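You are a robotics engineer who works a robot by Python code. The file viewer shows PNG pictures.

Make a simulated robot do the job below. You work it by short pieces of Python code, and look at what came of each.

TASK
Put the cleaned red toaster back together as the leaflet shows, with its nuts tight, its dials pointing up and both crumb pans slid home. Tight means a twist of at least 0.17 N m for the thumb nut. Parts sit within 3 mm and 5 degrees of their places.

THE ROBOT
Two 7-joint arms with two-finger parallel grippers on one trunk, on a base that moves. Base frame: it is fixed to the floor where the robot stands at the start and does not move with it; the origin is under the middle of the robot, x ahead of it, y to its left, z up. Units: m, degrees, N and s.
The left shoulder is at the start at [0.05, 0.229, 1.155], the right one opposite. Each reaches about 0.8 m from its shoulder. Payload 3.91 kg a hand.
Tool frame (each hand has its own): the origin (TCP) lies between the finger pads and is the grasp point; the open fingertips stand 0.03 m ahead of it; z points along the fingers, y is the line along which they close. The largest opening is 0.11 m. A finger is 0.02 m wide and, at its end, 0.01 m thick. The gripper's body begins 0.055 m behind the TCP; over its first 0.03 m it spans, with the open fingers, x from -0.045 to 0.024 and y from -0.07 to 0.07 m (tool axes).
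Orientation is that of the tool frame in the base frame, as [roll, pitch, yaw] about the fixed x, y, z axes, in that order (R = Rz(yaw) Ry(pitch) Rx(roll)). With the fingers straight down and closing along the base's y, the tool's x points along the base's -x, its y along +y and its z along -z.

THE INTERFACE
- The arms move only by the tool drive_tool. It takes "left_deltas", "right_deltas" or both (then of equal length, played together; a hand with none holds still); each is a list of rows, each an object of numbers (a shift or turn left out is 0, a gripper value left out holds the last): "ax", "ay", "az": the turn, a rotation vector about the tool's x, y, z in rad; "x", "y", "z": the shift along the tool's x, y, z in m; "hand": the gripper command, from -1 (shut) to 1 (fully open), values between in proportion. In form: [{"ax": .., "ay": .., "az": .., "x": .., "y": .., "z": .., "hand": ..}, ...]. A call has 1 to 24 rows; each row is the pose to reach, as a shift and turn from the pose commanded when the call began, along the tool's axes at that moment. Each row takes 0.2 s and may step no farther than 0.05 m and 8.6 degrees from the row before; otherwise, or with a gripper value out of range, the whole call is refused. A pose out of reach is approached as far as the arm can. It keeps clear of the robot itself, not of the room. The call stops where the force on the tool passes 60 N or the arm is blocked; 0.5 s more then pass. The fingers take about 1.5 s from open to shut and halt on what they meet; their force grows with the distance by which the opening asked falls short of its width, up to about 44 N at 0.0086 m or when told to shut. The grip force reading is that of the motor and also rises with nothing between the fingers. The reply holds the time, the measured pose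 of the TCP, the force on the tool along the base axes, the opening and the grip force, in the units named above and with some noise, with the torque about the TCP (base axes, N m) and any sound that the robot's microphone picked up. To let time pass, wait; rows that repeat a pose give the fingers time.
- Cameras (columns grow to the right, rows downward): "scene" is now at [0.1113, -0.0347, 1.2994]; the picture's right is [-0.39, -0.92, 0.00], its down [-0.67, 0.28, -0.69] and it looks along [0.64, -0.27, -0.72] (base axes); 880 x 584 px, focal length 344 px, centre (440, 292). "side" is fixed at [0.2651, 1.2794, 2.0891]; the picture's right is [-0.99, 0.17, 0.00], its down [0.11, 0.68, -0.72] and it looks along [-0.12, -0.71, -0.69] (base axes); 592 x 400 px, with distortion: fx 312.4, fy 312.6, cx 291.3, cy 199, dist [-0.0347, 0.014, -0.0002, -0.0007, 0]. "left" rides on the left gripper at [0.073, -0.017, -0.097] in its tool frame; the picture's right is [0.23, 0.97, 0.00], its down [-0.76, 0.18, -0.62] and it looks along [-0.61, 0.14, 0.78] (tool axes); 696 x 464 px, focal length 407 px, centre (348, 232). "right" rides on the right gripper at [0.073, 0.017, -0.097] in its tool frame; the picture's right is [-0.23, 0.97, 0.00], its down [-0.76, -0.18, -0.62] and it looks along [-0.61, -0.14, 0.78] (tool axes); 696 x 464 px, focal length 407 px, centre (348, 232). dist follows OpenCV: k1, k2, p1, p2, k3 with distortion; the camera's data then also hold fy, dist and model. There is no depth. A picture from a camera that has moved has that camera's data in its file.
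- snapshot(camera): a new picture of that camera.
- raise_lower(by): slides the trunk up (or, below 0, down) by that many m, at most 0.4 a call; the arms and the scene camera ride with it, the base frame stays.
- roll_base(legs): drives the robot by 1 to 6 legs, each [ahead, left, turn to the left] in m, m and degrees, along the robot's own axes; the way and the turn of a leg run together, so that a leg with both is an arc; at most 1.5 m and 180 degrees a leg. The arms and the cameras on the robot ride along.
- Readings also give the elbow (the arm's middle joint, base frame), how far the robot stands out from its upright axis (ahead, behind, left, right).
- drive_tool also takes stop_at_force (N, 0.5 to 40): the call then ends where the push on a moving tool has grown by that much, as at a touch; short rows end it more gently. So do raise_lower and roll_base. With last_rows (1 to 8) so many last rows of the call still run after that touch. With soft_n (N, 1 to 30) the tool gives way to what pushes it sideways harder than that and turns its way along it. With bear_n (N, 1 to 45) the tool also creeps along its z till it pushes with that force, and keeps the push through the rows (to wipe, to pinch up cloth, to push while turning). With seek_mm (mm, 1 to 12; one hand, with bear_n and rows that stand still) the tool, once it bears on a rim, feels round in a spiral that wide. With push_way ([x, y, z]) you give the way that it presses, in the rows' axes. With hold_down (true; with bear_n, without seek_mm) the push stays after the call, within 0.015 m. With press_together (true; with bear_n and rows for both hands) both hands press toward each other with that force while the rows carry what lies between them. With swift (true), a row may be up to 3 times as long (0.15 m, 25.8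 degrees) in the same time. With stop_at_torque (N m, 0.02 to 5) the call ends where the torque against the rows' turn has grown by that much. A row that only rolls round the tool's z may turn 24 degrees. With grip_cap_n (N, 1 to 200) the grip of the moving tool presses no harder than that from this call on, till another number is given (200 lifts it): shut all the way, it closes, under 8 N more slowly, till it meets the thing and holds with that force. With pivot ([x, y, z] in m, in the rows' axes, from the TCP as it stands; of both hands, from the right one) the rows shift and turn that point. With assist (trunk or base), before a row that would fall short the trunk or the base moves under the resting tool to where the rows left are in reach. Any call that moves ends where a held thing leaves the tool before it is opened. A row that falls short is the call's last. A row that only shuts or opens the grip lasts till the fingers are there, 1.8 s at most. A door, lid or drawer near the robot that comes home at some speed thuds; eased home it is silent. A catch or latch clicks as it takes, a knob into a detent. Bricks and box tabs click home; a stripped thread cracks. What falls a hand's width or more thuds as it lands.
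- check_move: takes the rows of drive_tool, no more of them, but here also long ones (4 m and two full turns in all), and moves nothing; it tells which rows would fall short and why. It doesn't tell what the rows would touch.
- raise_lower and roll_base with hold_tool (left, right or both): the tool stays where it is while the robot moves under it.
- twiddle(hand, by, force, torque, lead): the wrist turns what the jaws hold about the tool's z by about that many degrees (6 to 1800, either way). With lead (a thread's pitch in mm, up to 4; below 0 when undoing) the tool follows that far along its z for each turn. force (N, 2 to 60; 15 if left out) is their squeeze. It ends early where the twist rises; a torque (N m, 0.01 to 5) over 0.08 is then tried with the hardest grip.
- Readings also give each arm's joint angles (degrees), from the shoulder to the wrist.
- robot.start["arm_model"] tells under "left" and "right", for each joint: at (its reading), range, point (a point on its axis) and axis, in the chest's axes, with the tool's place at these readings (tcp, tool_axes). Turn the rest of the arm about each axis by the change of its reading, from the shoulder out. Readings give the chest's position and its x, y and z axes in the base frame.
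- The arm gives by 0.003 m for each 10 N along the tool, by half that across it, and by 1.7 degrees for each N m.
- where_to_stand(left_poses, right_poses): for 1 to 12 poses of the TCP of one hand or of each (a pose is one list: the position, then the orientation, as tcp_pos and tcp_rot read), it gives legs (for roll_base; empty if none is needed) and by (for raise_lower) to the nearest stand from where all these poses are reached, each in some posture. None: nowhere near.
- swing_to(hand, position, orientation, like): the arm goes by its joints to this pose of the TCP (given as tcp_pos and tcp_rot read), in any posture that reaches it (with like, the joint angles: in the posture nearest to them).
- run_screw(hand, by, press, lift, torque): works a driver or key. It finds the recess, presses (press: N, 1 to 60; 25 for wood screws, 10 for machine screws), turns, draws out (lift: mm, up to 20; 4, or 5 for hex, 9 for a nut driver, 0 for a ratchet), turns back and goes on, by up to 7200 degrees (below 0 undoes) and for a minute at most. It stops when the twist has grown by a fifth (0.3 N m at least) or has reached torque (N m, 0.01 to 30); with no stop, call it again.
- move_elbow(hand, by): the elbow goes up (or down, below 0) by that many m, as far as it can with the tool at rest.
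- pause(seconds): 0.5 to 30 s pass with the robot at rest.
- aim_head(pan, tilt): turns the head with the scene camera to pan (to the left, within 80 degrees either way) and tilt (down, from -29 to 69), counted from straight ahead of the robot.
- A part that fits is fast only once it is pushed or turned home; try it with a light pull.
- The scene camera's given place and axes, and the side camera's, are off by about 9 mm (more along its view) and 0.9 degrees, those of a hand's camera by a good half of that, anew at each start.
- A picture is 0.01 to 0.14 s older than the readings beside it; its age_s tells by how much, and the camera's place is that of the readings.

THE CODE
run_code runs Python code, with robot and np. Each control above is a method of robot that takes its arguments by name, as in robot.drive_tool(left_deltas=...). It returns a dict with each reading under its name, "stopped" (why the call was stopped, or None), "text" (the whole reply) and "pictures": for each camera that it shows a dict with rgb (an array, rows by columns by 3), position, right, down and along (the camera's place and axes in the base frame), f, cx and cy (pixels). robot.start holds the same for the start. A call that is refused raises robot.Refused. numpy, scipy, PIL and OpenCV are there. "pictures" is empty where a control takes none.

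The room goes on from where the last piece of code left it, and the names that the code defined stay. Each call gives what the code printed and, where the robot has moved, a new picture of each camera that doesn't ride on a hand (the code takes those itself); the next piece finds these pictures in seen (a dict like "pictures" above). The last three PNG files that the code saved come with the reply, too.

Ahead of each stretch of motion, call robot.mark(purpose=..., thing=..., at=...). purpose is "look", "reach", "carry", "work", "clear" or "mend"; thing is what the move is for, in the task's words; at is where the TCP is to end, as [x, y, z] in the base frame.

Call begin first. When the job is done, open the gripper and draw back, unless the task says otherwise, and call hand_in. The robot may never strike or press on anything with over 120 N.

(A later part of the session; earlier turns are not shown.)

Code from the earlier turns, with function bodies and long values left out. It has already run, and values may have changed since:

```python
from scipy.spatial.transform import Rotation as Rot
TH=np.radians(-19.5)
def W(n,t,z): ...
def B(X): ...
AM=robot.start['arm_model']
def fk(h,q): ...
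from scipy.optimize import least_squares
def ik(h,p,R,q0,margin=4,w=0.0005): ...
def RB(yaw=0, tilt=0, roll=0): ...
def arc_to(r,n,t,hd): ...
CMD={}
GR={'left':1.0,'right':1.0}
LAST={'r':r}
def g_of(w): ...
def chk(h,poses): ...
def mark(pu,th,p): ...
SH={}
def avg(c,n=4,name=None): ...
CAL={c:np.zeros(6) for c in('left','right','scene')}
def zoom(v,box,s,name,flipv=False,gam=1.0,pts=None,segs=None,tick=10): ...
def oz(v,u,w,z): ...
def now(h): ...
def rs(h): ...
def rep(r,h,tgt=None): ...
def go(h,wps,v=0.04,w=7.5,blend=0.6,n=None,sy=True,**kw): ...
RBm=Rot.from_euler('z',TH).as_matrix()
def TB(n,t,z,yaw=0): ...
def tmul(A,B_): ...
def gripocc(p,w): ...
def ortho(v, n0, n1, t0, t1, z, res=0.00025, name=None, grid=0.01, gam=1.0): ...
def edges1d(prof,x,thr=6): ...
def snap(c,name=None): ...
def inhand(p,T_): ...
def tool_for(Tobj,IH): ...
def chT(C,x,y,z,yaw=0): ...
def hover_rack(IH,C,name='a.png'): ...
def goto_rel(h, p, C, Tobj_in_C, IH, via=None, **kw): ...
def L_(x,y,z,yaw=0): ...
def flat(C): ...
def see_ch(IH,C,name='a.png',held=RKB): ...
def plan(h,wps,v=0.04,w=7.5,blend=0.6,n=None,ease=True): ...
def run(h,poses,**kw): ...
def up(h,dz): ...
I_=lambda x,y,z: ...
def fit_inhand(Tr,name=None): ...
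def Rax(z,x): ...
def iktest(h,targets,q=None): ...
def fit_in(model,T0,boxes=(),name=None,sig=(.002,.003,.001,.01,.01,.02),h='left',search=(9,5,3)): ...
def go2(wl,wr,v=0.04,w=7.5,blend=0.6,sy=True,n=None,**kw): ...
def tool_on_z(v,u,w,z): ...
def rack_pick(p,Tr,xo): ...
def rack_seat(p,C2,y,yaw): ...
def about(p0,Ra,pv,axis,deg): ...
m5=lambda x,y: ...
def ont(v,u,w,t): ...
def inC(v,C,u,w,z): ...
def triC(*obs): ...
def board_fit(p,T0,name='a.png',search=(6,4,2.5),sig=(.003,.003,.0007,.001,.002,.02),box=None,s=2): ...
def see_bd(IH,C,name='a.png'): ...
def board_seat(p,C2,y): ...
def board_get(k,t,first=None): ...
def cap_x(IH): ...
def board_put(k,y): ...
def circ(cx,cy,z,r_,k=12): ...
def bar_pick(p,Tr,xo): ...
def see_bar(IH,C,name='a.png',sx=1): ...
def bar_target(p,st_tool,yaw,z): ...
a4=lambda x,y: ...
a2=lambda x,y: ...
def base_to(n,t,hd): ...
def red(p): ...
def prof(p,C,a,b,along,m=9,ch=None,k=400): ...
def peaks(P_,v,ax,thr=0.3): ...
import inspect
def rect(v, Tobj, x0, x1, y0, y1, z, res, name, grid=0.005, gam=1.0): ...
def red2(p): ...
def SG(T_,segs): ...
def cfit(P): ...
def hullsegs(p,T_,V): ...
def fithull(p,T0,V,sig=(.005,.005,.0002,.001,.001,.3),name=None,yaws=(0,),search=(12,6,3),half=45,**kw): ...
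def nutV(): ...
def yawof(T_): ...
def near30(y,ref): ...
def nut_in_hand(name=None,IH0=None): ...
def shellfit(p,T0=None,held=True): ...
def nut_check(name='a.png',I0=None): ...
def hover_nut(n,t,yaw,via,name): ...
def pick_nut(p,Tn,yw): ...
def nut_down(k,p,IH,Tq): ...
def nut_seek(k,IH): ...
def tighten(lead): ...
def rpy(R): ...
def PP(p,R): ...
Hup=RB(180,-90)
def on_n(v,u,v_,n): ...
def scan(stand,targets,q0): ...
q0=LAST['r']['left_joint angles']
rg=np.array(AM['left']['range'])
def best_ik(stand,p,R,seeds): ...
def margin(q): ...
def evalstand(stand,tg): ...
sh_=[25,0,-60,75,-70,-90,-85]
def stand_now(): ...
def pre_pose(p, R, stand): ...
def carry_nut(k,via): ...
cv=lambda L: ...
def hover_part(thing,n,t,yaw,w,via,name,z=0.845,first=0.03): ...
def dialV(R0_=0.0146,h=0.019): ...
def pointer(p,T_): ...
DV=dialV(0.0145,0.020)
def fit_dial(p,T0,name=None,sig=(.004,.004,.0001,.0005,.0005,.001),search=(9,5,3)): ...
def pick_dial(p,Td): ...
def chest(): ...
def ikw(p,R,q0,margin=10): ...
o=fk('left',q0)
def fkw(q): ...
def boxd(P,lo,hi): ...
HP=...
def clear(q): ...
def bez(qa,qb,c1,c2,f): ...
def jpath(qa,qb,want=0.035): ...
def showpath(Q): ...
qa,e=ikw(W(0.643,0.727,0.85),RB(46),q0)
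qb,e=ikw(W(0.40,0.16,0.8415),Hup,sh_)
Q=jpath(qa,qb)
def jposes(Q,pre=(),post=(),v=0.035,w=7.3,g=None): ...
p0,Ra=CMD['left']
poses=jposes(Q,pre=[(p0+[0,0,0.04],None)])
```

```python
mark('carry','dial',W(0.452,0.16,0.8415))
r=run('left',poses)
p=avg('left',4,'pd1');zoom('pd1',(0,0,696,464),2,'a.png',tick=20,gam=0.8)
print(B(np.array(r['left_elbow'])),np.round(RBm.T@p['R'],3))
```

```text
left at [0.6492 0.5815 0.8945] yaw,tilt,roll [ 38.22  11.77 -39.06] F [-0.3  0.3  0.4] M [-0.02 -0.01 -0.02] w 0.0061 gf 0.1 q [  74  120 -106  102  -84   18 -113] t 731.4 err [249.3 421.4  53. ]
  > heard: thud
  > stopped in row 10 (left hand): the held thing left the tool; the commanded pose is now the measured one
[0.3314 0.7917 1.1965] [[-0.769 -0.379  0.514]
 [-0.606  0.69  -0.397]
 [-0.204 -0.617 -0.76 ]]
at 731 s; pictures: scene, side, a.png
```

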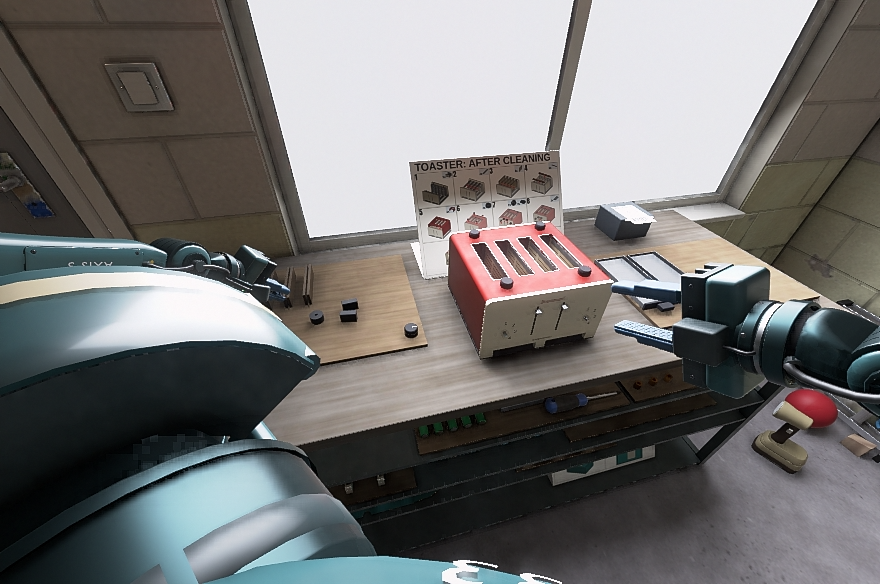

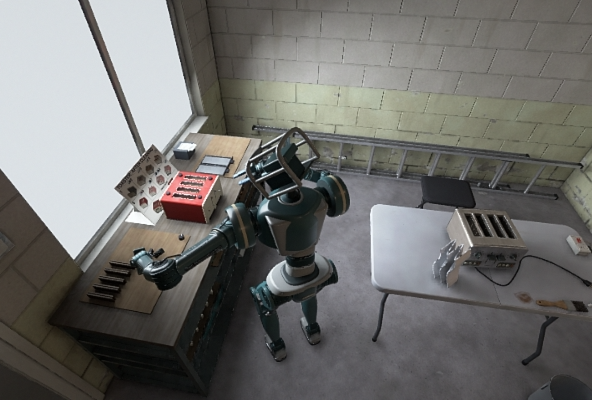

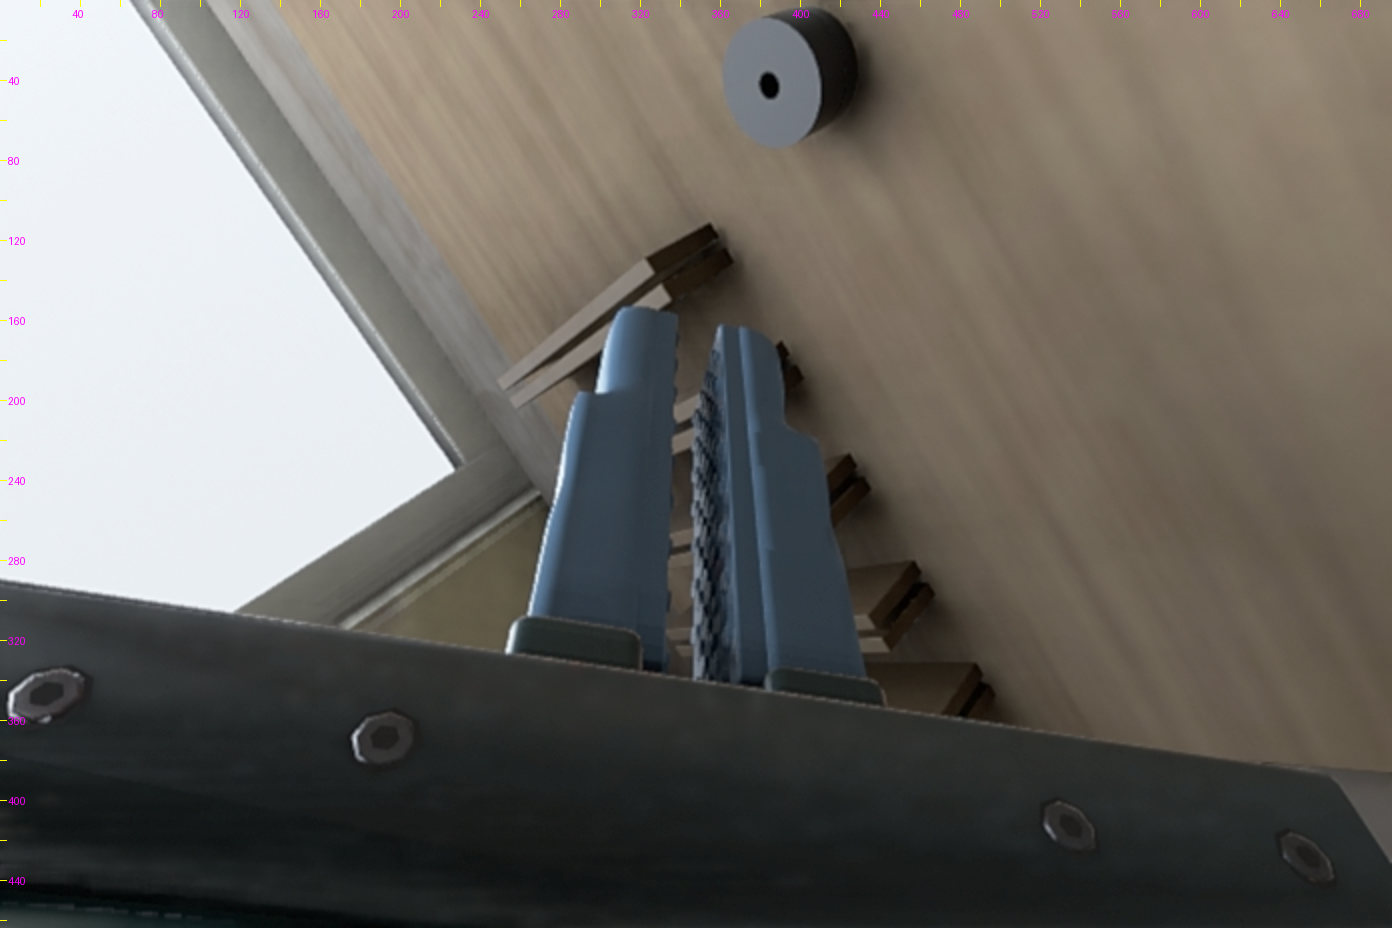

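```python
DVu=DV*[1,1,-1]-[0,0,0.020]
c=oz('pd1',384.5,42.5,0.789);print(c)
Tu=fithull(SH['pd1'],TB(c[0],c[1],0.789),DVu,sig=(.004,.004,.0001,.0005,.0005,.001),name='b.png',half=42) if False else TB(c[0],c[1],0.789)
zoom('pd1',(350,0,440,85),10,'a.png',gam=0.7,segs=SG(Tu,hullsegs(SH['pd1'],Tu,DVu)))
ps=avg('scene',4,'sc12');zoom('sc12',(280,270,440,360),8,'b.png',gam=0.8,pts=[W(c[0],c[1],0.789),W(0.712,0.455,0.789),W(0.672,0.459,0.789)])
print(np.abs(SH['sc12']['rgb'][295:325,338:362].astype(int)-seen['scene']['rgb'][295:325,338:362]).max())
print(CAL)
```

```text
[0.6831 0.5259 0.789 ]
3
{'left': array([ 0.0017, -0.0007,  0.0001,  0.0078,  0.0029, -0.0027]), 'right': array([ 0.,  0., -0.,  0., -0., -0.]), 'scene': array([-0.0012, -0.0029, -0.0012,  0.011 ,  0.0024, -0.0045])}
at 731 s; pictures: a.png, b.png
```

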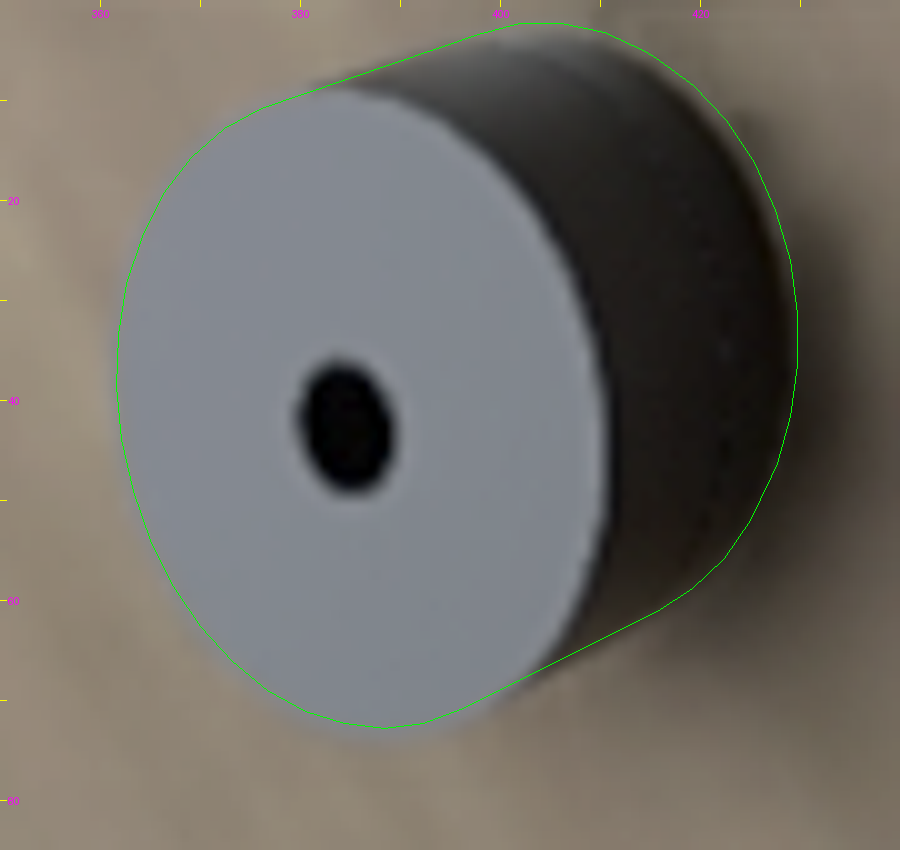

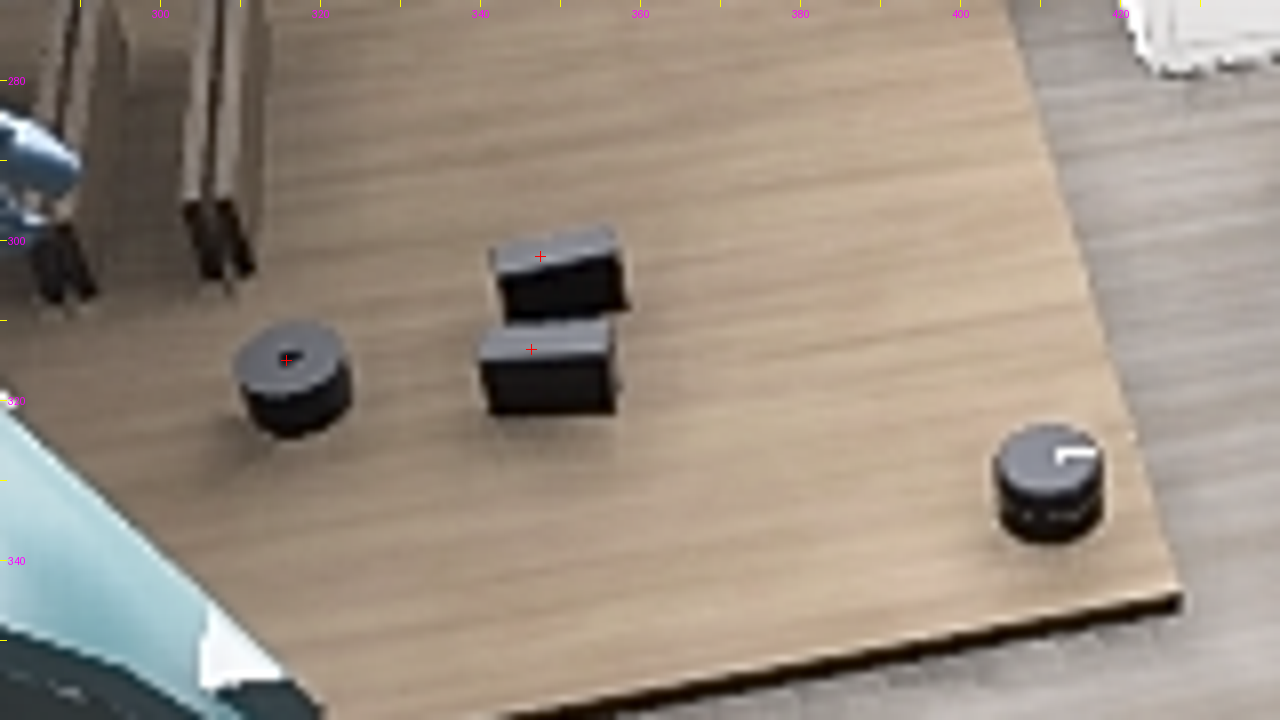

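```python
def ikst(h,stand,p,R,seed,margin=10):
    n,t,hd,zc=stand;C=W(n,t,zc);Rc=Rot.from_euler('z',TH+np.radians(hd)).as_matrix()
    q,e=ik(h,Rc.T@(W(*p)-C),Rc.T@R,np.array(seed,float),margin=margin);pts=fk(h,q)[2]
    return q,e,min(np.hypot(*pts[3][:2]),np.hypot(*pts[5][:2])),B(Rc@pts[3]+C)
def RH(roll=0): return Hup@Rot.from_euler('z',roll,degrees=True).as_matrix()
print(np.round(RBm.T@Rax((0,-1,0),(0,0,1)),2))
qr0=LAST['r']['right_joint angles'];ql0=[70,90,-90,90,-80,60,-40];print(qr0,AM['right']['range'])
for stand in [(0.04,0.45,-15,1.16),(0.06,0.48,-10,1.16),(0.05,0.5,-25,1.16)]:
    print(stand)
    q=ql0
    for nm,p,R in [('L hold',(0.60,0.53,0.86),RB(90)),('L give up',(0.55,0.50,0.90),Rax((0,-1,0),(0,0,1))),('L give back',(0.55,0.50,0.90),Rax((0,-1,0),(-1,0,0)))]:
        q,e,clr,el=ikst('left',stand,p,R,q);print(f'  {nm:12s}{e:.4f}',np.round(q),round(clr,2),np.round(el,2))
    for nm,p,R in [('R take up',(0.55,0.46,0.90),Rax((0,1,0),(0,0,1))),('R take back',(0.55,0.46,0.90),Rax((0,1,0),(-1,0,0))),('R take fwd',(0.55,0.46,0.90),Rax((0,1,0),(1,0,0))),('R dL',(0.455,0.16,0.8415),RH(0)),('R dL0',(0.40,0.16,0.8415),RH(0)),('R dL+90',(0.455,0.16,0.8415),RH(90)),('R dL-90',(0.455,0.16,0.8415),RH(-90)),('R dR',(0.455,-0.017,0.8415),RH(0)),('R dR0',(0.40,-0.017,0.8415),RH(0))]:
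        q,e,clr,el=ikst('right',stand,p,R,qr0);print(f'  {nm:12s}{e:.4f}',np.round(q),round(clr,2),np.round(el,2))
```

```text
[[ 0. -1.  0.]
 [ 0.  0. -1.]
 [ 1.  0.  0.]]
[58.2, 22.2, -56.9, 109.6, -116.7, 52.9, 93.3] [[-66.0, 170.0], [-23.0, 147.0], [-147.0, 147.0], [2.0, 144.0], [-164.0, 164.0], [-115.0, 115.0], [-172.0, 172.0]]
(0.04, 0.45, -15, 1.16)
  L hold      0.0000 [ 81.  40. -97.  83. -95.  77. -31.] 0.51 [0.43 0.77 1.12]
  L give up   0.0000 [  22.   47.  -36.   84.  -33.   56. -101.] 0.47 [0.3  0.84 0.96]
  L give back 0.0207 [  14.    7.   17.   88.  -90.   92. -162.] 0.31 [0.25 0.67 0.87]
  R take up   0.0000 [  72.   -1. -119.   41. -154.  -66.   54.] 0.4 [0.32 0.16 1.06]
  R take back 0.0000 [ 57.   1. -76.  41. -24.  65. 162.] 0.38 [0.29 0.16 0.99]
  R take fwd  0.0000 [ 49.  -3. -52.  41. -51.  71. -10.] 0.35 [0.27 0.18 0.97]
  R dL        0.0000 [ -13.   13.  -12.  106. -154.    0.  -16.] 0.3 [-0.04  0.16  0.86]
  R dL0       0.0000 [ -23.   17.  -11.  113. -154.   -3.  -15.] 0.32 [-0.09  0.16  0.88]
  R dL+90     0.0000 [ -13.   13.  -12.  106. -145.    0.   65.] 0.3 [-0.04  0.16  0.86]
  R dL-90     0.0000 [ -13.   13.  -12.  106. -154.    0. -106.] 0.3 [-0.04  0.16  0.86]
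  R dR        0.0000 [  -4.   43.  -15.   90. -154.  -14.   15.] 0.44 [-0.02  0.01  0.93]
  R dR0       0.0000 [ -17.   45.   -7.   97. -154.  -17.   15.] 0.45 [-0.07  0.02  0.94]
(0.06, 0.48, -10, 1.16)
  L hold      0.0000 [ 82.  29. -98.  80. -95.  77. -28.] 0.49 [0.45 0.78 1.12]
  L give up   0.0000 [ 28.  40. -44.  85. -36.  52. -99.] 0.46 [0.31 0.86 0.95]
  L give back 0.0196 [  14.    5.    5.   89.  -90.   85. -162.] 0.3 [0.25 0.71 0.87]
  R take up   0.0000 [  75.   15. -117.   61. -154.  -59.   49.] 0.45 [0.34 0.13 1.07]
  R take back 0.0000 [ 54.  18. -77.  61. -21.  58. 162.] 0.43 [0.3  0.13 0.99]
  R take fwd  0.0000 [ 39.   9. -42.  61. -58.  70.  -2.] 0.37 [0.27 0.18 0.93]
  R dL        0.0000 [ -21.   19.   -5.  110. -154.   -4.  -10.] 0.33 [-0.03  0.16  0.88]
  R dL0       0.0000 [ -32.   21.   -2.  116. -154.   -9.   -9.] 0.35 [-0.08  0.16  0.9 ]
  R dL+90     0.0000 [ -21.   20.   -5.  110. -140.   -4.   67.] 0.34 [-0.03  0.16  0.88]
  R dL-90     0.0000 [ -21.   19.   -5.  110. -154.   -4. -100.] 0.33 [-0.03  0.16  0.88]
  R dR        0.0000 [ -17.   47.   -4.   91. -154.  -20.   19.] 0.46 [-0.01  0.03  0.95]
  R dR0       0.0000 [ -30.   47.    5.   96. -154.  -24.   19.] 0.46 [-0.06  0.04  0.97]
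(0.05, 0.5, -25, 1.16)
  L hold      0.0000 [ 80.  49. -96.  93. -97.  77. -20.] 0.52 [0.48 0.8  1.12]
  L give up   0.0000 [   9.   54.  -29.   95.  -26.   45. -107.] 0.48 [0.34 0.89 0.97]
  L give back 0.0145 [   6.    5.   23.   98.  -90.   88. -162.] 0.28 [0.25 0.7  0.86]
  R take up   0.0030 [  70.  -13. -125.   23. -154.  -79.   60.] 0.36 [0.28 0.23 1.04]
  R take back 0.0011 [ 62. -13. -86.  19. -15.  81. 157.] 0.34 [0.27 0.24 1.02]
  R take fwd  0.0011 [ 62. -13. -85.  19. -16.  81. -23.] 0.34 [0.27 0.24 1.02]
  R dL        0.0000 [  -1.   22.  -24.   98. -154.   -2.   -6.] 0.34 [-0.03  0.17  0.87]
  R dL0       0.0000 [ -11.   27.  -21.  106. -154.   -4.   -6.] 0.36 [-0.09  0.16  0.88]
  R dL+90     0.0000 [  -0.   23.  -25.   98. -139.   -2.   69.] 0.35 [-0.03  0.16  0.87]
  R dL-90     0.0000 [  -1.   22.  -24.   98. -154.   -2.  -96.] 0.34 [-0.03  0.17  0.87]
  R dR        0.0000 [  20.   46.  -40.   76. -154.  -21.   23.] 0.46 [-0.01  0.04  0.95]
  R dR0       0.0000 [   8.   51.  -32.   84. -154.  -23.   22.] 0.47 [-0.06  0.04  0.96]
at 731 s; pictures: none, as the robot has not moved
```

```python
rs('left');GR['left']=g_of(LAST['r']['left_grip_width'])
mark('mend','dial',W(0.683,0.526,0.80))
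poses=plan('left',[(W(0.683,0.526,0.872),RB(90),g_of(0.044)),(W(0.683,0.526,0.845),None,None)],v=0.03);cc=chk('left',poses)
if 'every row' in cc['text']:
    r=run('left',poses)
    p=avg('left',3,'d3');zoom('d3',(0,0,696,464),2,'a.png',tick=20,gam=0.8)
    Tu=fithull(p,TB(0.683,0.526,0.789),DVu,sig=(.004,.004,.0001,.0005,.0005,.001),name='b.png',half=55,search=(14,7,3))
```

```text
check: every row is in reach
left at [0.6815 0.5278 0.8442] yaw,tilt,roll [90.18  0.25  0.03] F [-0.3 -0.3  0.3] M [0.   0.02 0.  ] w 0.0443 gf 0.1 q [ 62  88 -86  70 -83  67 -53] t 734.2 err [-1.5  1.8 -0.8]
hull [0.6825 0.5258 0.7892] rx,ry,yaw [-0.  0.  0.] 0.79
at 734 s; pictures: scene, side, a.png, b.png
```

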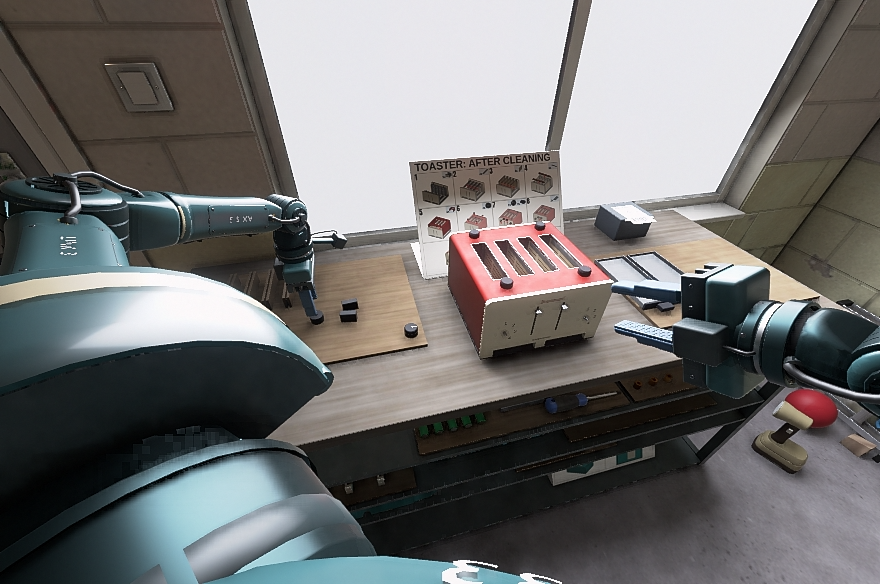

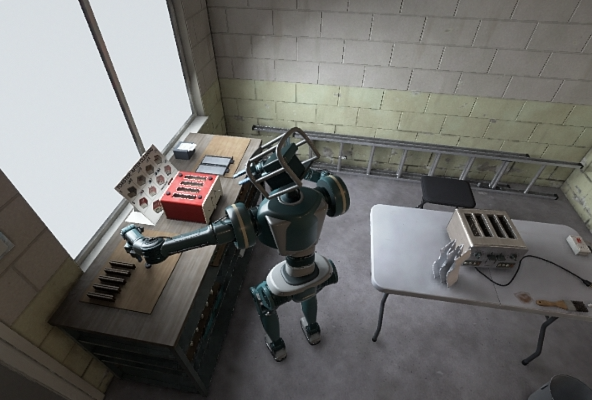

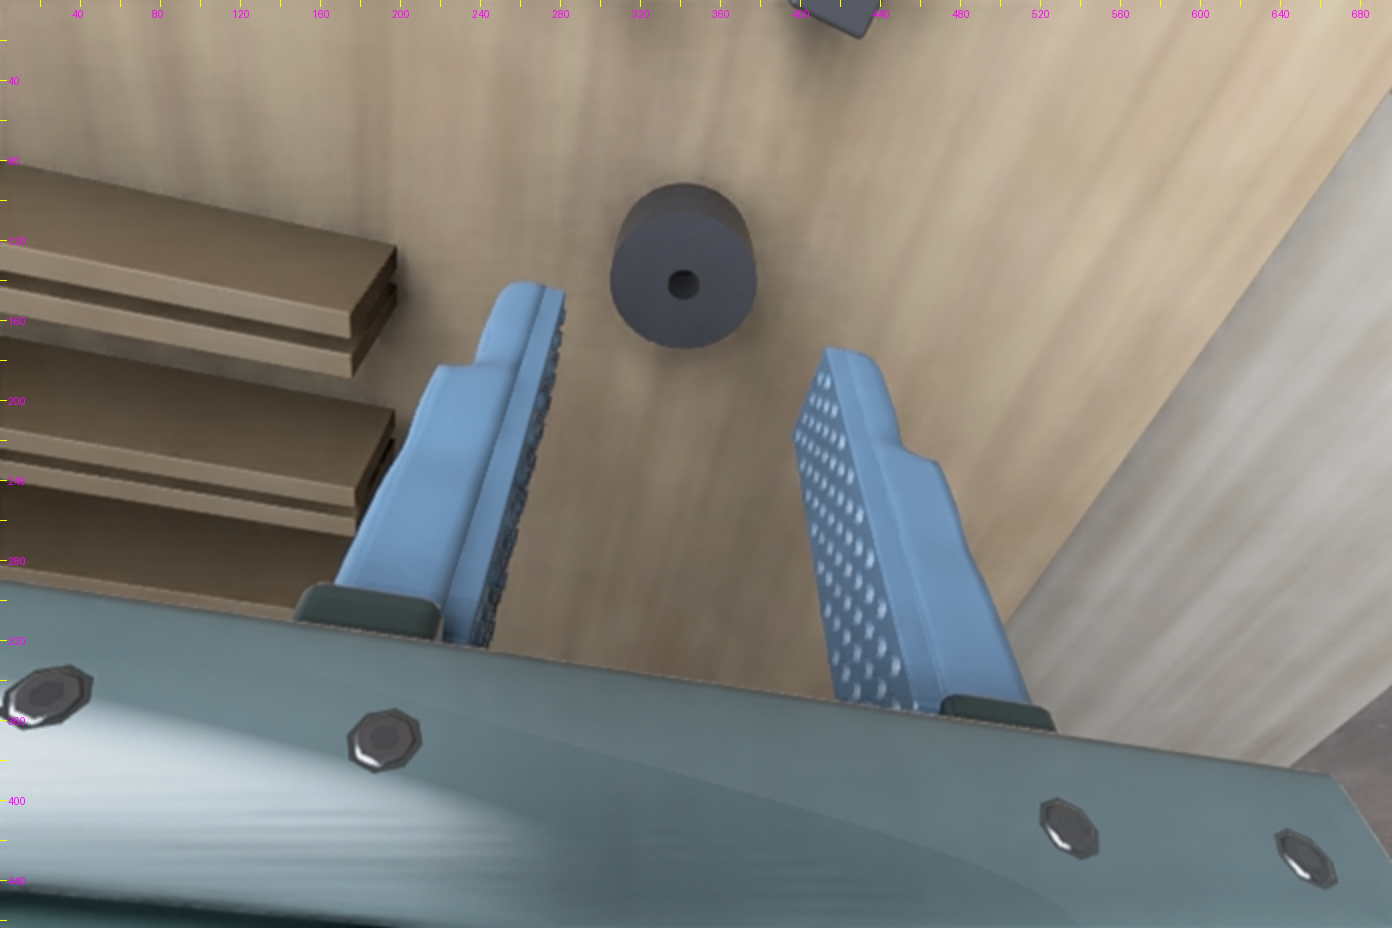

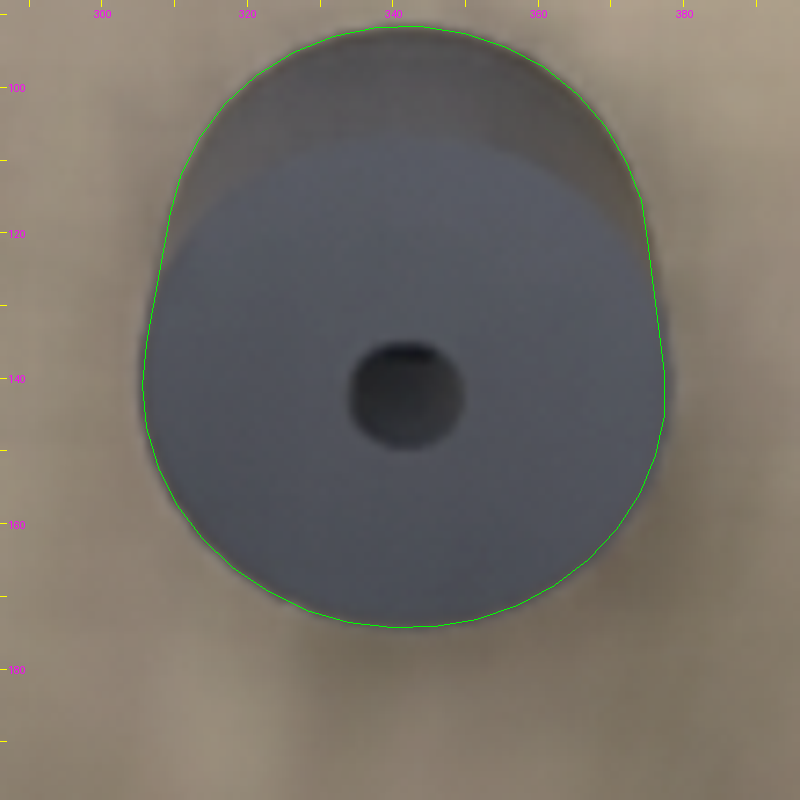

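```python
p=SH['d3'];CMD['left']=(p['tcp'],p['R']);R=RB(90);c=B(Tu[1]-R@np.array([-0.0018,0.0009,0]))
r=go('left',[(W(c[0],c[1],0.822),R),(W(c[0],c[1],0.7985),None)],v=0.012,sy=False,stop_at_force=2.5)
def sock(name=None):
    q=avg('left',3,'g');g=q['rgb'].astype(float).mean(2)
    T_=fithull(q,tmul((q['R'],q['tcp']),I_(-0.0018,0.0009,0.0105)),DVu,sig=(.003,.002,.002,.0005,.0005,.001),name=name,half=62,search=(9,5,3));print('in hand',inhand(q,T_)[1]);return q,inhand(q,T_)
q,I1=sock();d=I1[1]-[-0.0018,0.0009,0]
sh=dict(x=float(np.clip(d[0],-.003,.003)),y=float(np.clip(d[1],-.003,.003)))
r=robot.drive_tool(left_deltas=[dict(sh,hand=g_of(0.036)),dict(sh,hand=-1)],grip_cap_n=20);LAST['r']=r;GR['left']=-1;rep(r,'left')
q1,I1=sock('a.png')
r=go('left',[(now('left')[0]+[0,0,0.015],None)],v=0.008)
q2,I2_=sock('b.png')
```

```text
left at [0.6865 0.5233 0.7999] yaw,tilt,roll [90.07 -0.19  0.21] F [-0.3  0.1 -0.2] M [ 0.01 -0.02  0.01] w 0.0443 gf 0.1 q [ 57  83 -88  64 -79  61 -56] t 736.5 err [ 3.1 -0.7  1.4]
hull [0.6837 0.5261 0.7901] rx,ry,yaw [ 0.21  0.19 90.07] 0.78
in hand [-0.0029  0.0028  0.0098]
left at [0.6834 0.5233 0.8   ] yaw,tilt,roll [90.12 -0.22  0.17] F [ 0.6 -0.5 -0.9] M [-0.01  0.01 -0.02] w 0.0285 gf 17.1 q [ 57  84 -88  65 -79  61 -55] t 737.8 
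hull [0.6828 0.5256 0.789 ] rx,ry,yaw [ 0.17  0.22 90.12] 1.02
in hand [-0.0024  0.0005  0.0109]
left at [0.6828 0.524  0.8162] yaw,tilt,roll [90.12 -0.28  0.11] F [ 0.1  0.1 -0.3] M [-0.03  0.05 -0.02] w 0.0285 gf 16.3 q [ 58  85 -87  67 -80  63 -54] t 738.7 err [-0.6  0.7  1.2]
hull [0.6822 0.5265 0.805 ] rx,ry,yaw [ 0.11  0.28 90.12] 1.05
in hand [-0.0026  0.0006  0.0111]
at 739 s; pictures: scene, side, a.png, b.png
```

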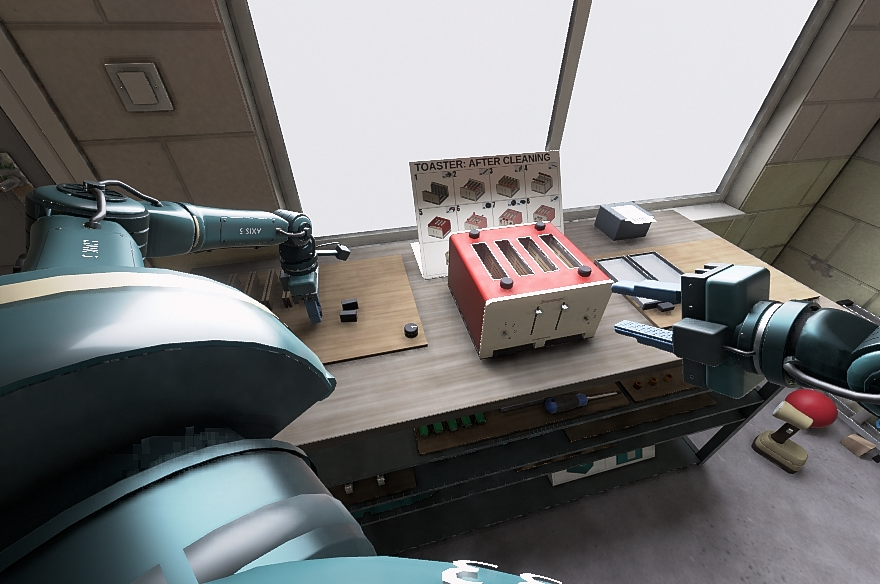

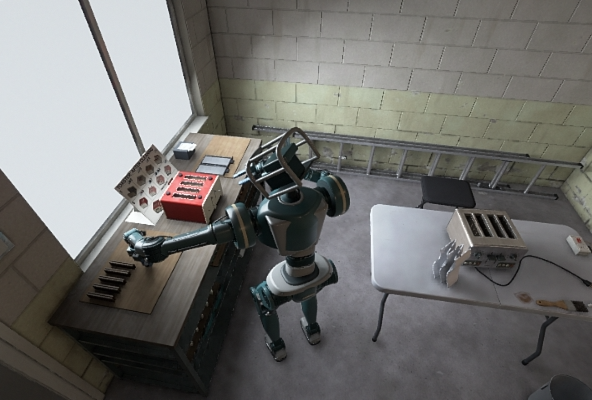

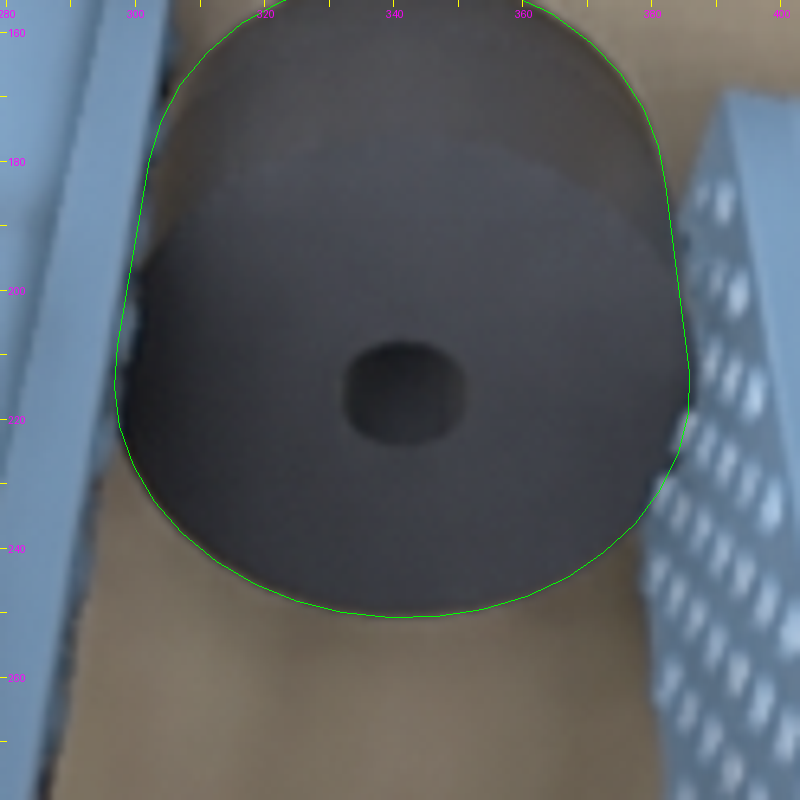

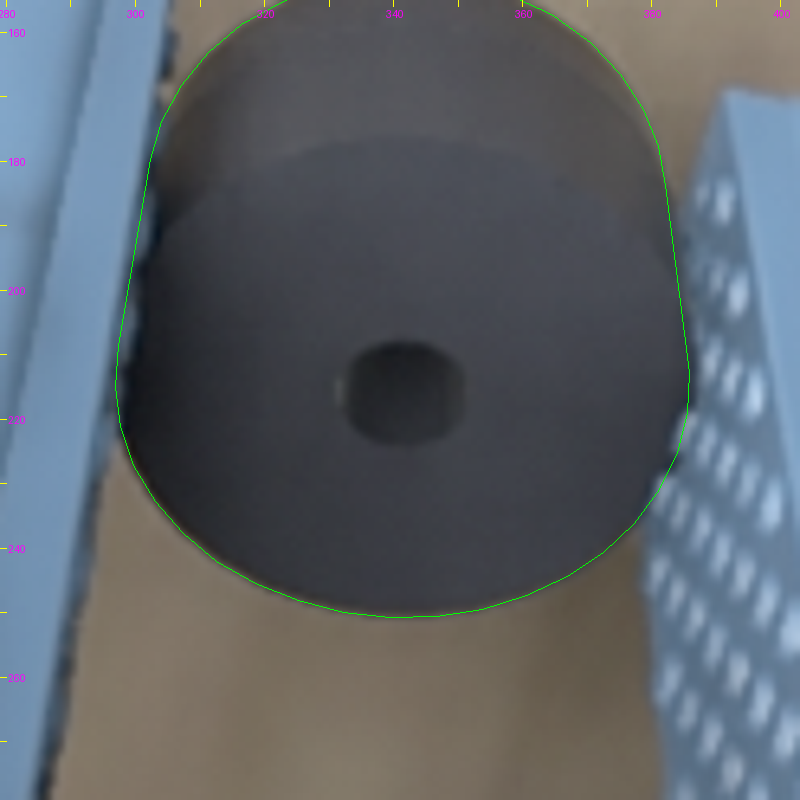

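```python
SHn=(0.085,0.56,-10)
Rr=Rax((0,np.cos(np.radians(15)),-np.sin(np.radians(15))),(0,np.sin(np.radians(15)),np.cos(np.radians(15))))
pp,Rp=pre_pose(W(0.55,0.41,1.04),Rr,SHn);print(B(pp),np.round(RBm.T@Rp,2))
rs('left');rs('right');GR['right']=g_of(0.040)
pl=plan('left',[(W(0.675,0.535,0.85),RB(90)),(W(0.61,0.59,0.855),None)],v=0.03)
pr_=plan('right',[(pp,Rp,g_of(0.046))],v=0.03)
print(len(pl),len(pr_));c1=chk('left',pl);c2=chk('right',pr_)
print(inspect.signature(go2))
st4=SHn+(1.16,)
for h,nm,p_,R_,s_ in [('left','hold',(0.61,0.59,0.855),RB(90),ql0),('left','give',(0.59,0.60,0.89),Rax((0,-1,0),(0,0,1)),[28,40,-44,85,-36,52,-99]),('right','pre',(0.55,0.41,1.04),Rr,qr0),('right','take',(0.59,0.56,0.89),Rax((0,1,0),(0,0,1)),[54,18,-77,61,-21,58,80]),('right','dL',(0.455,0.16,0.8415),Hup,[30,50,-50,90,60,30,-60])]:
    q,e,clr,el=ikst(h,st4,p_,R_,s_);print(h,nm,round(e,4),np.round(q),round(clr,2),np.round(el,2))
```

```text
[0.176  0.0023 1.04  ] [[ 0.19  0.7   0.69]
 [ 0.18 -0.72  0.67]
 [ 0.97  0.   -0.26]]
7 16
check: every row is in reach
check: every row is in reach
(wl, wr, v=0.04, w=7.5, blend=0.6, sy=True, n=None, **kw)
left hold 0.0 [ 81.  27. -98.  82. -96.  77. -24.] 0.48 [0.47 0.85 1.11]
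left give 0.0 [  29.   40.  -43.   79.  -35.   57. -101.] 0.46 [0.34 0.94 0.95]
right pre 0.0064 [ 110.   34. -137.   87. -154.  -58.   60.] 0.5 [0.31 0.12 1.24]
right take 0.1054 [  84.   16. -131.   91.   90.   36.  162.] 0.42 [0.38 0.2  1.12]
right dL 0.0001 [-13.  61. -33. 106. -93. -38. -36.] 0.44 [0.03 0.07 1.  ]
at 739 s; pictures: scene, side
```

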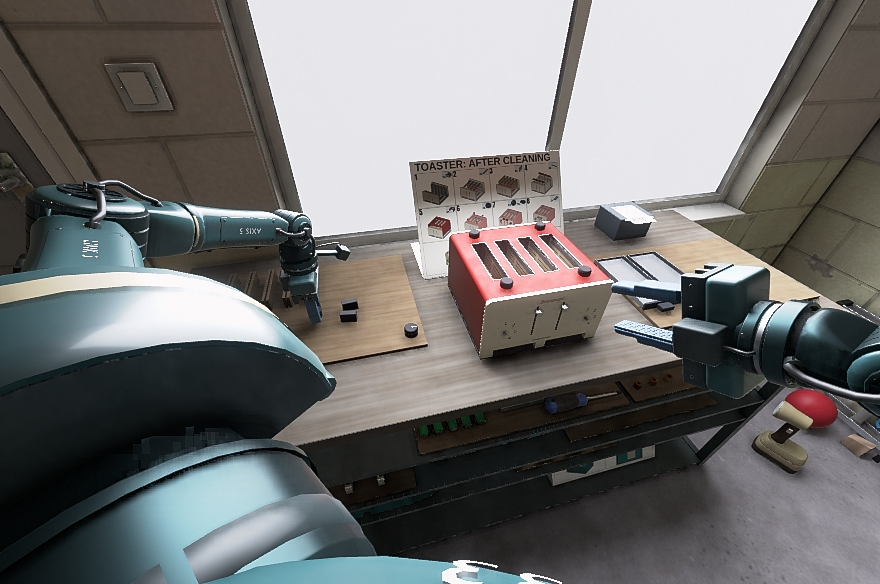

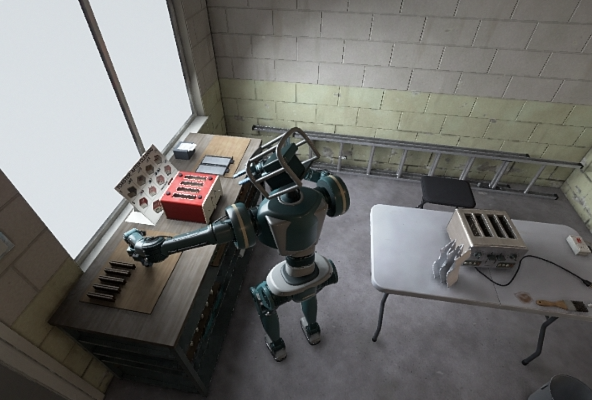

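```python
Rr=Rax((0,np.cos(np.radians(15)),-np.sin(np.radians(15))),(1,0,0))
pp,Rp=pre_pose(W(0.54,0.41,1.045),Rr,SHn);print(B(pp))
for h,nm,p_,R_,s_ in [('right','pre',(0.54,0.41,1.045),Rr,qr0),('right','take',(0.59,0.56,0.89),Rax((0,1,0),(1,0,0)),[60,18,-77,61,-40,58,0]),('right','take up',(0.59,0.56,0.89),Rax((0,1,0),(0,0,1)),[60,18,-77,61,-40,58,-90])]:
    q,e,clr,el=ikst(h,st4,p_,R_,s_);print(h,nm,round(e,4),np.round(q),round(clr,2),np.round(el,2))
rs('left');rs('right')
pr_=plan('right',[(pp,Rp,g_of(0.046))],v=0.03);c2=chk('right',pr_)
if 'every row' in c2['text'] and e<0.002:
    mark('mend','dial',W(0.59,0.60,0.89))
    r=go2([(W(0.675,0.535,0.85),RB(90)),(W(0.61,0.59,0.855),None)],[(pp,Rp,g_of(0.046))],v=0.03)
    q3,I3=sock()
    if abs(I3[1][2]-0.011)<0.0015:
        leg=arc_to(LAST['r'],*SHn);print(leg)
        r=robot.roll_base(legs=[leg],hold_tool='left');LAST['r']=r;print(stand_now(),r['stopped']);rep(r,'left');rep(r,'right')
        q3,I3=sock()
```

```text
[0.169  0.0094 1.045 ]
right pre 0.0 [ 44.  28. -28.  90. -67.  81.  31.] 0.45 [0.27 0.16 0.97]
right take 0.0 [ 51.  10. -67.  52. -32.  63. -15.] 0.4 [0.33 0.25 0.97]
right take up 0.0 [  51.   10.  -67.   52.  -32.   62. -105.] 0.4 [0.33 0.25 0.97]
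check: every row is in reach
left at [0.6094 0.5887 0.8526] yaw,tilt,roll [89.76  0.34  0.09] F [-0.1  0.8  0.4] M [ 0.01 -0.04 -0.01] w 0.0285 gf 16.6 q [ 63 105 -93  92 -83  60 -50] t 740.6 err [-0.6 -1.3 -2.4]
right at [0.1688 0.0091 1.0452] yaw,tilt,roll [134.16  -0.19 -75.14] F [ 0.8  0.2 -0.1] M [-0.    0.01 -0.04] w 0.0451 gf 0.0 q [ 49  34 -40  90 -58  74  26] t 740.6 err [-0.3 -0.3  0.2]
hull [0.6088 0.5913 0.8414] rx,ry,yaw [ 0.08 -0.34 89.76] 1.29
in hand [-0.0026  0.0006  0.0112]
[0.04208801384554427, 0.1741048392361805, 45.7]
(np.float64(0.08343276087389258), np.float64(0.5615607130248339), np.float64(-9.5)) None
left at [0.6106 0.5949 0.8525] yaw,tilt,roll [90.75  0.12 -0.13] F [ 0.3 -0.2  0. ] M [-0.01 -0.03  0.  ] w 0.0285 gf 16.8 q [  73   27  -86   82 -104   84  -25] t 747.6 
right at [0.5407 0.4146 1.0452] yaw,tilt,roll [-179.62   -0.15  -75.07] F [ 0.3 -0.2  0. ] M [-0.01  0.04  0.04] w 0.0451 gf 0.0 q [ 49  34 -40  90 -58  74  26] t 747.6 
hull [0.61   0.5974 0.8413] rx,ry,yaw [-0.13 -0.12 90.75] 1.26
in hand [-0.0025  0.0006  0.0112]
at 748 s; pictures: scene, side
```

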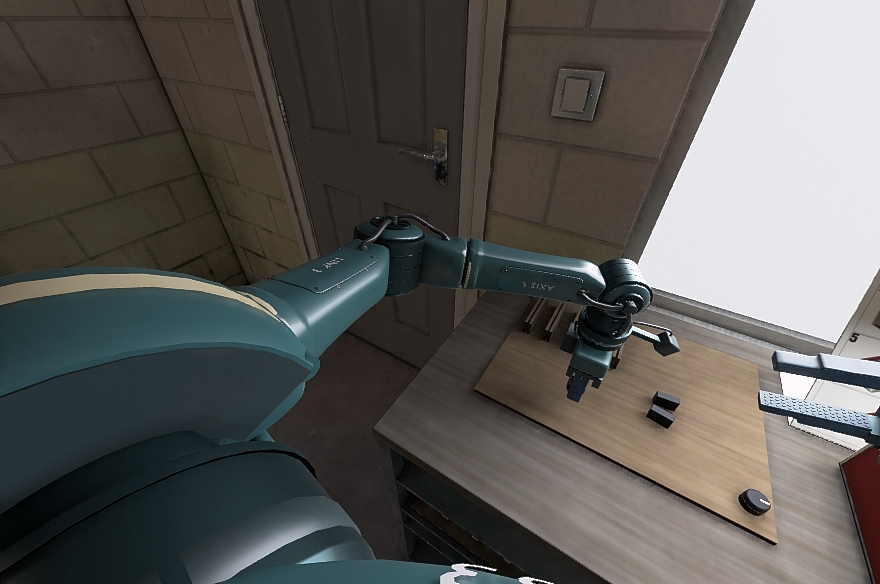

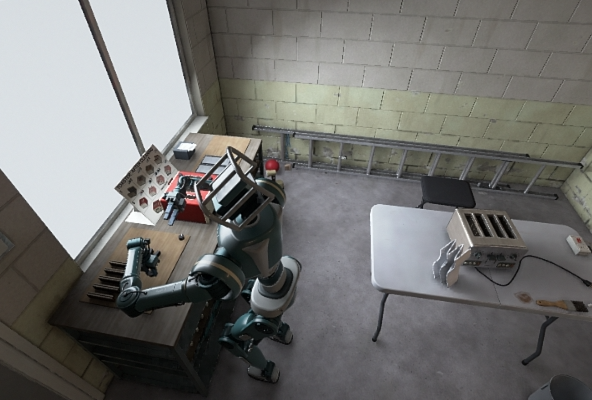

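```python
RLg=Rax((0,-1,0),(0,0,1));RRt=Rax((0,1,0),(1,0,0))
rs('left');rs('right')
wl=[(W(0.60,0.625,0.885),RB(90,-30)),(W(0.59,0.64,0.90),RLg)];wr=[(W(0.58,0.51,0.95),None),(W(0.59,0.545,0.90),RRt)]
print(np.round(RBm.T@RB(90,-30),2))
c1=chk('left',plan('left',wl,v=0.03));c2=chk('right',plan('right',wr,v=0.03))
if 'every row' in c1['text'] and 'every row' in c2['text']:
    mark('mend','dial',W(0.59,0.597,0.90))
    r=go2(wl,wr,v=0.03,w=6)
    q3,I3=sock();SH['hl3']=q3;zoom('hl3',(0,0,696,464),2,'a.png',tick=20,gam=0.8)
    pr=avg('right',4,'hr3');zoom('hr3',(0,0,696,464),2,'b.png',tick=20,gam=0.7)
    print(B(np.array(r['right_elbow'])))
```

```text
[[-0.   -1.   -0.  ]
 [-0.87  0.   -0.5 ]
 [ 0.5  -0.   -0.87]]
check: every row is in reach
check: every row is in reach
left at [0.5896 0.6395 0.8997] yaw,tilt,roll [-118.09  -89.68  151.84] F [ 0.2  0.6 -0.7] M [ 0.02 -0.02  0.03] w 0.0285 gf 16.3 q [  27   44  -40   79  -33   62 -101] t 751.5 err [-0.4 -0.5 -0.3]
right at [0.5906 0.5441 0.9012] yaw,tilt,roll [-179.94    0.17  -89.89] F [-1.  -0.5  0.8] M [-0.01  0.01  0.  ] w 0.0451 gf 0.0 q [ 42   7 -43  54 -57  71  -5] t 751.5 err [ 0.6 -0.9  1.2]
hull [0.589  0.6276 0.8969] rx,ry,yaw [ 151.84   89.68 -118.1 ] 2.08
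in hand [-0.0028  0.0006  0.0119]
[0.3056 0.2652 0.9442]
at 751 s; pictures: scene, side, a.png, b.png
```

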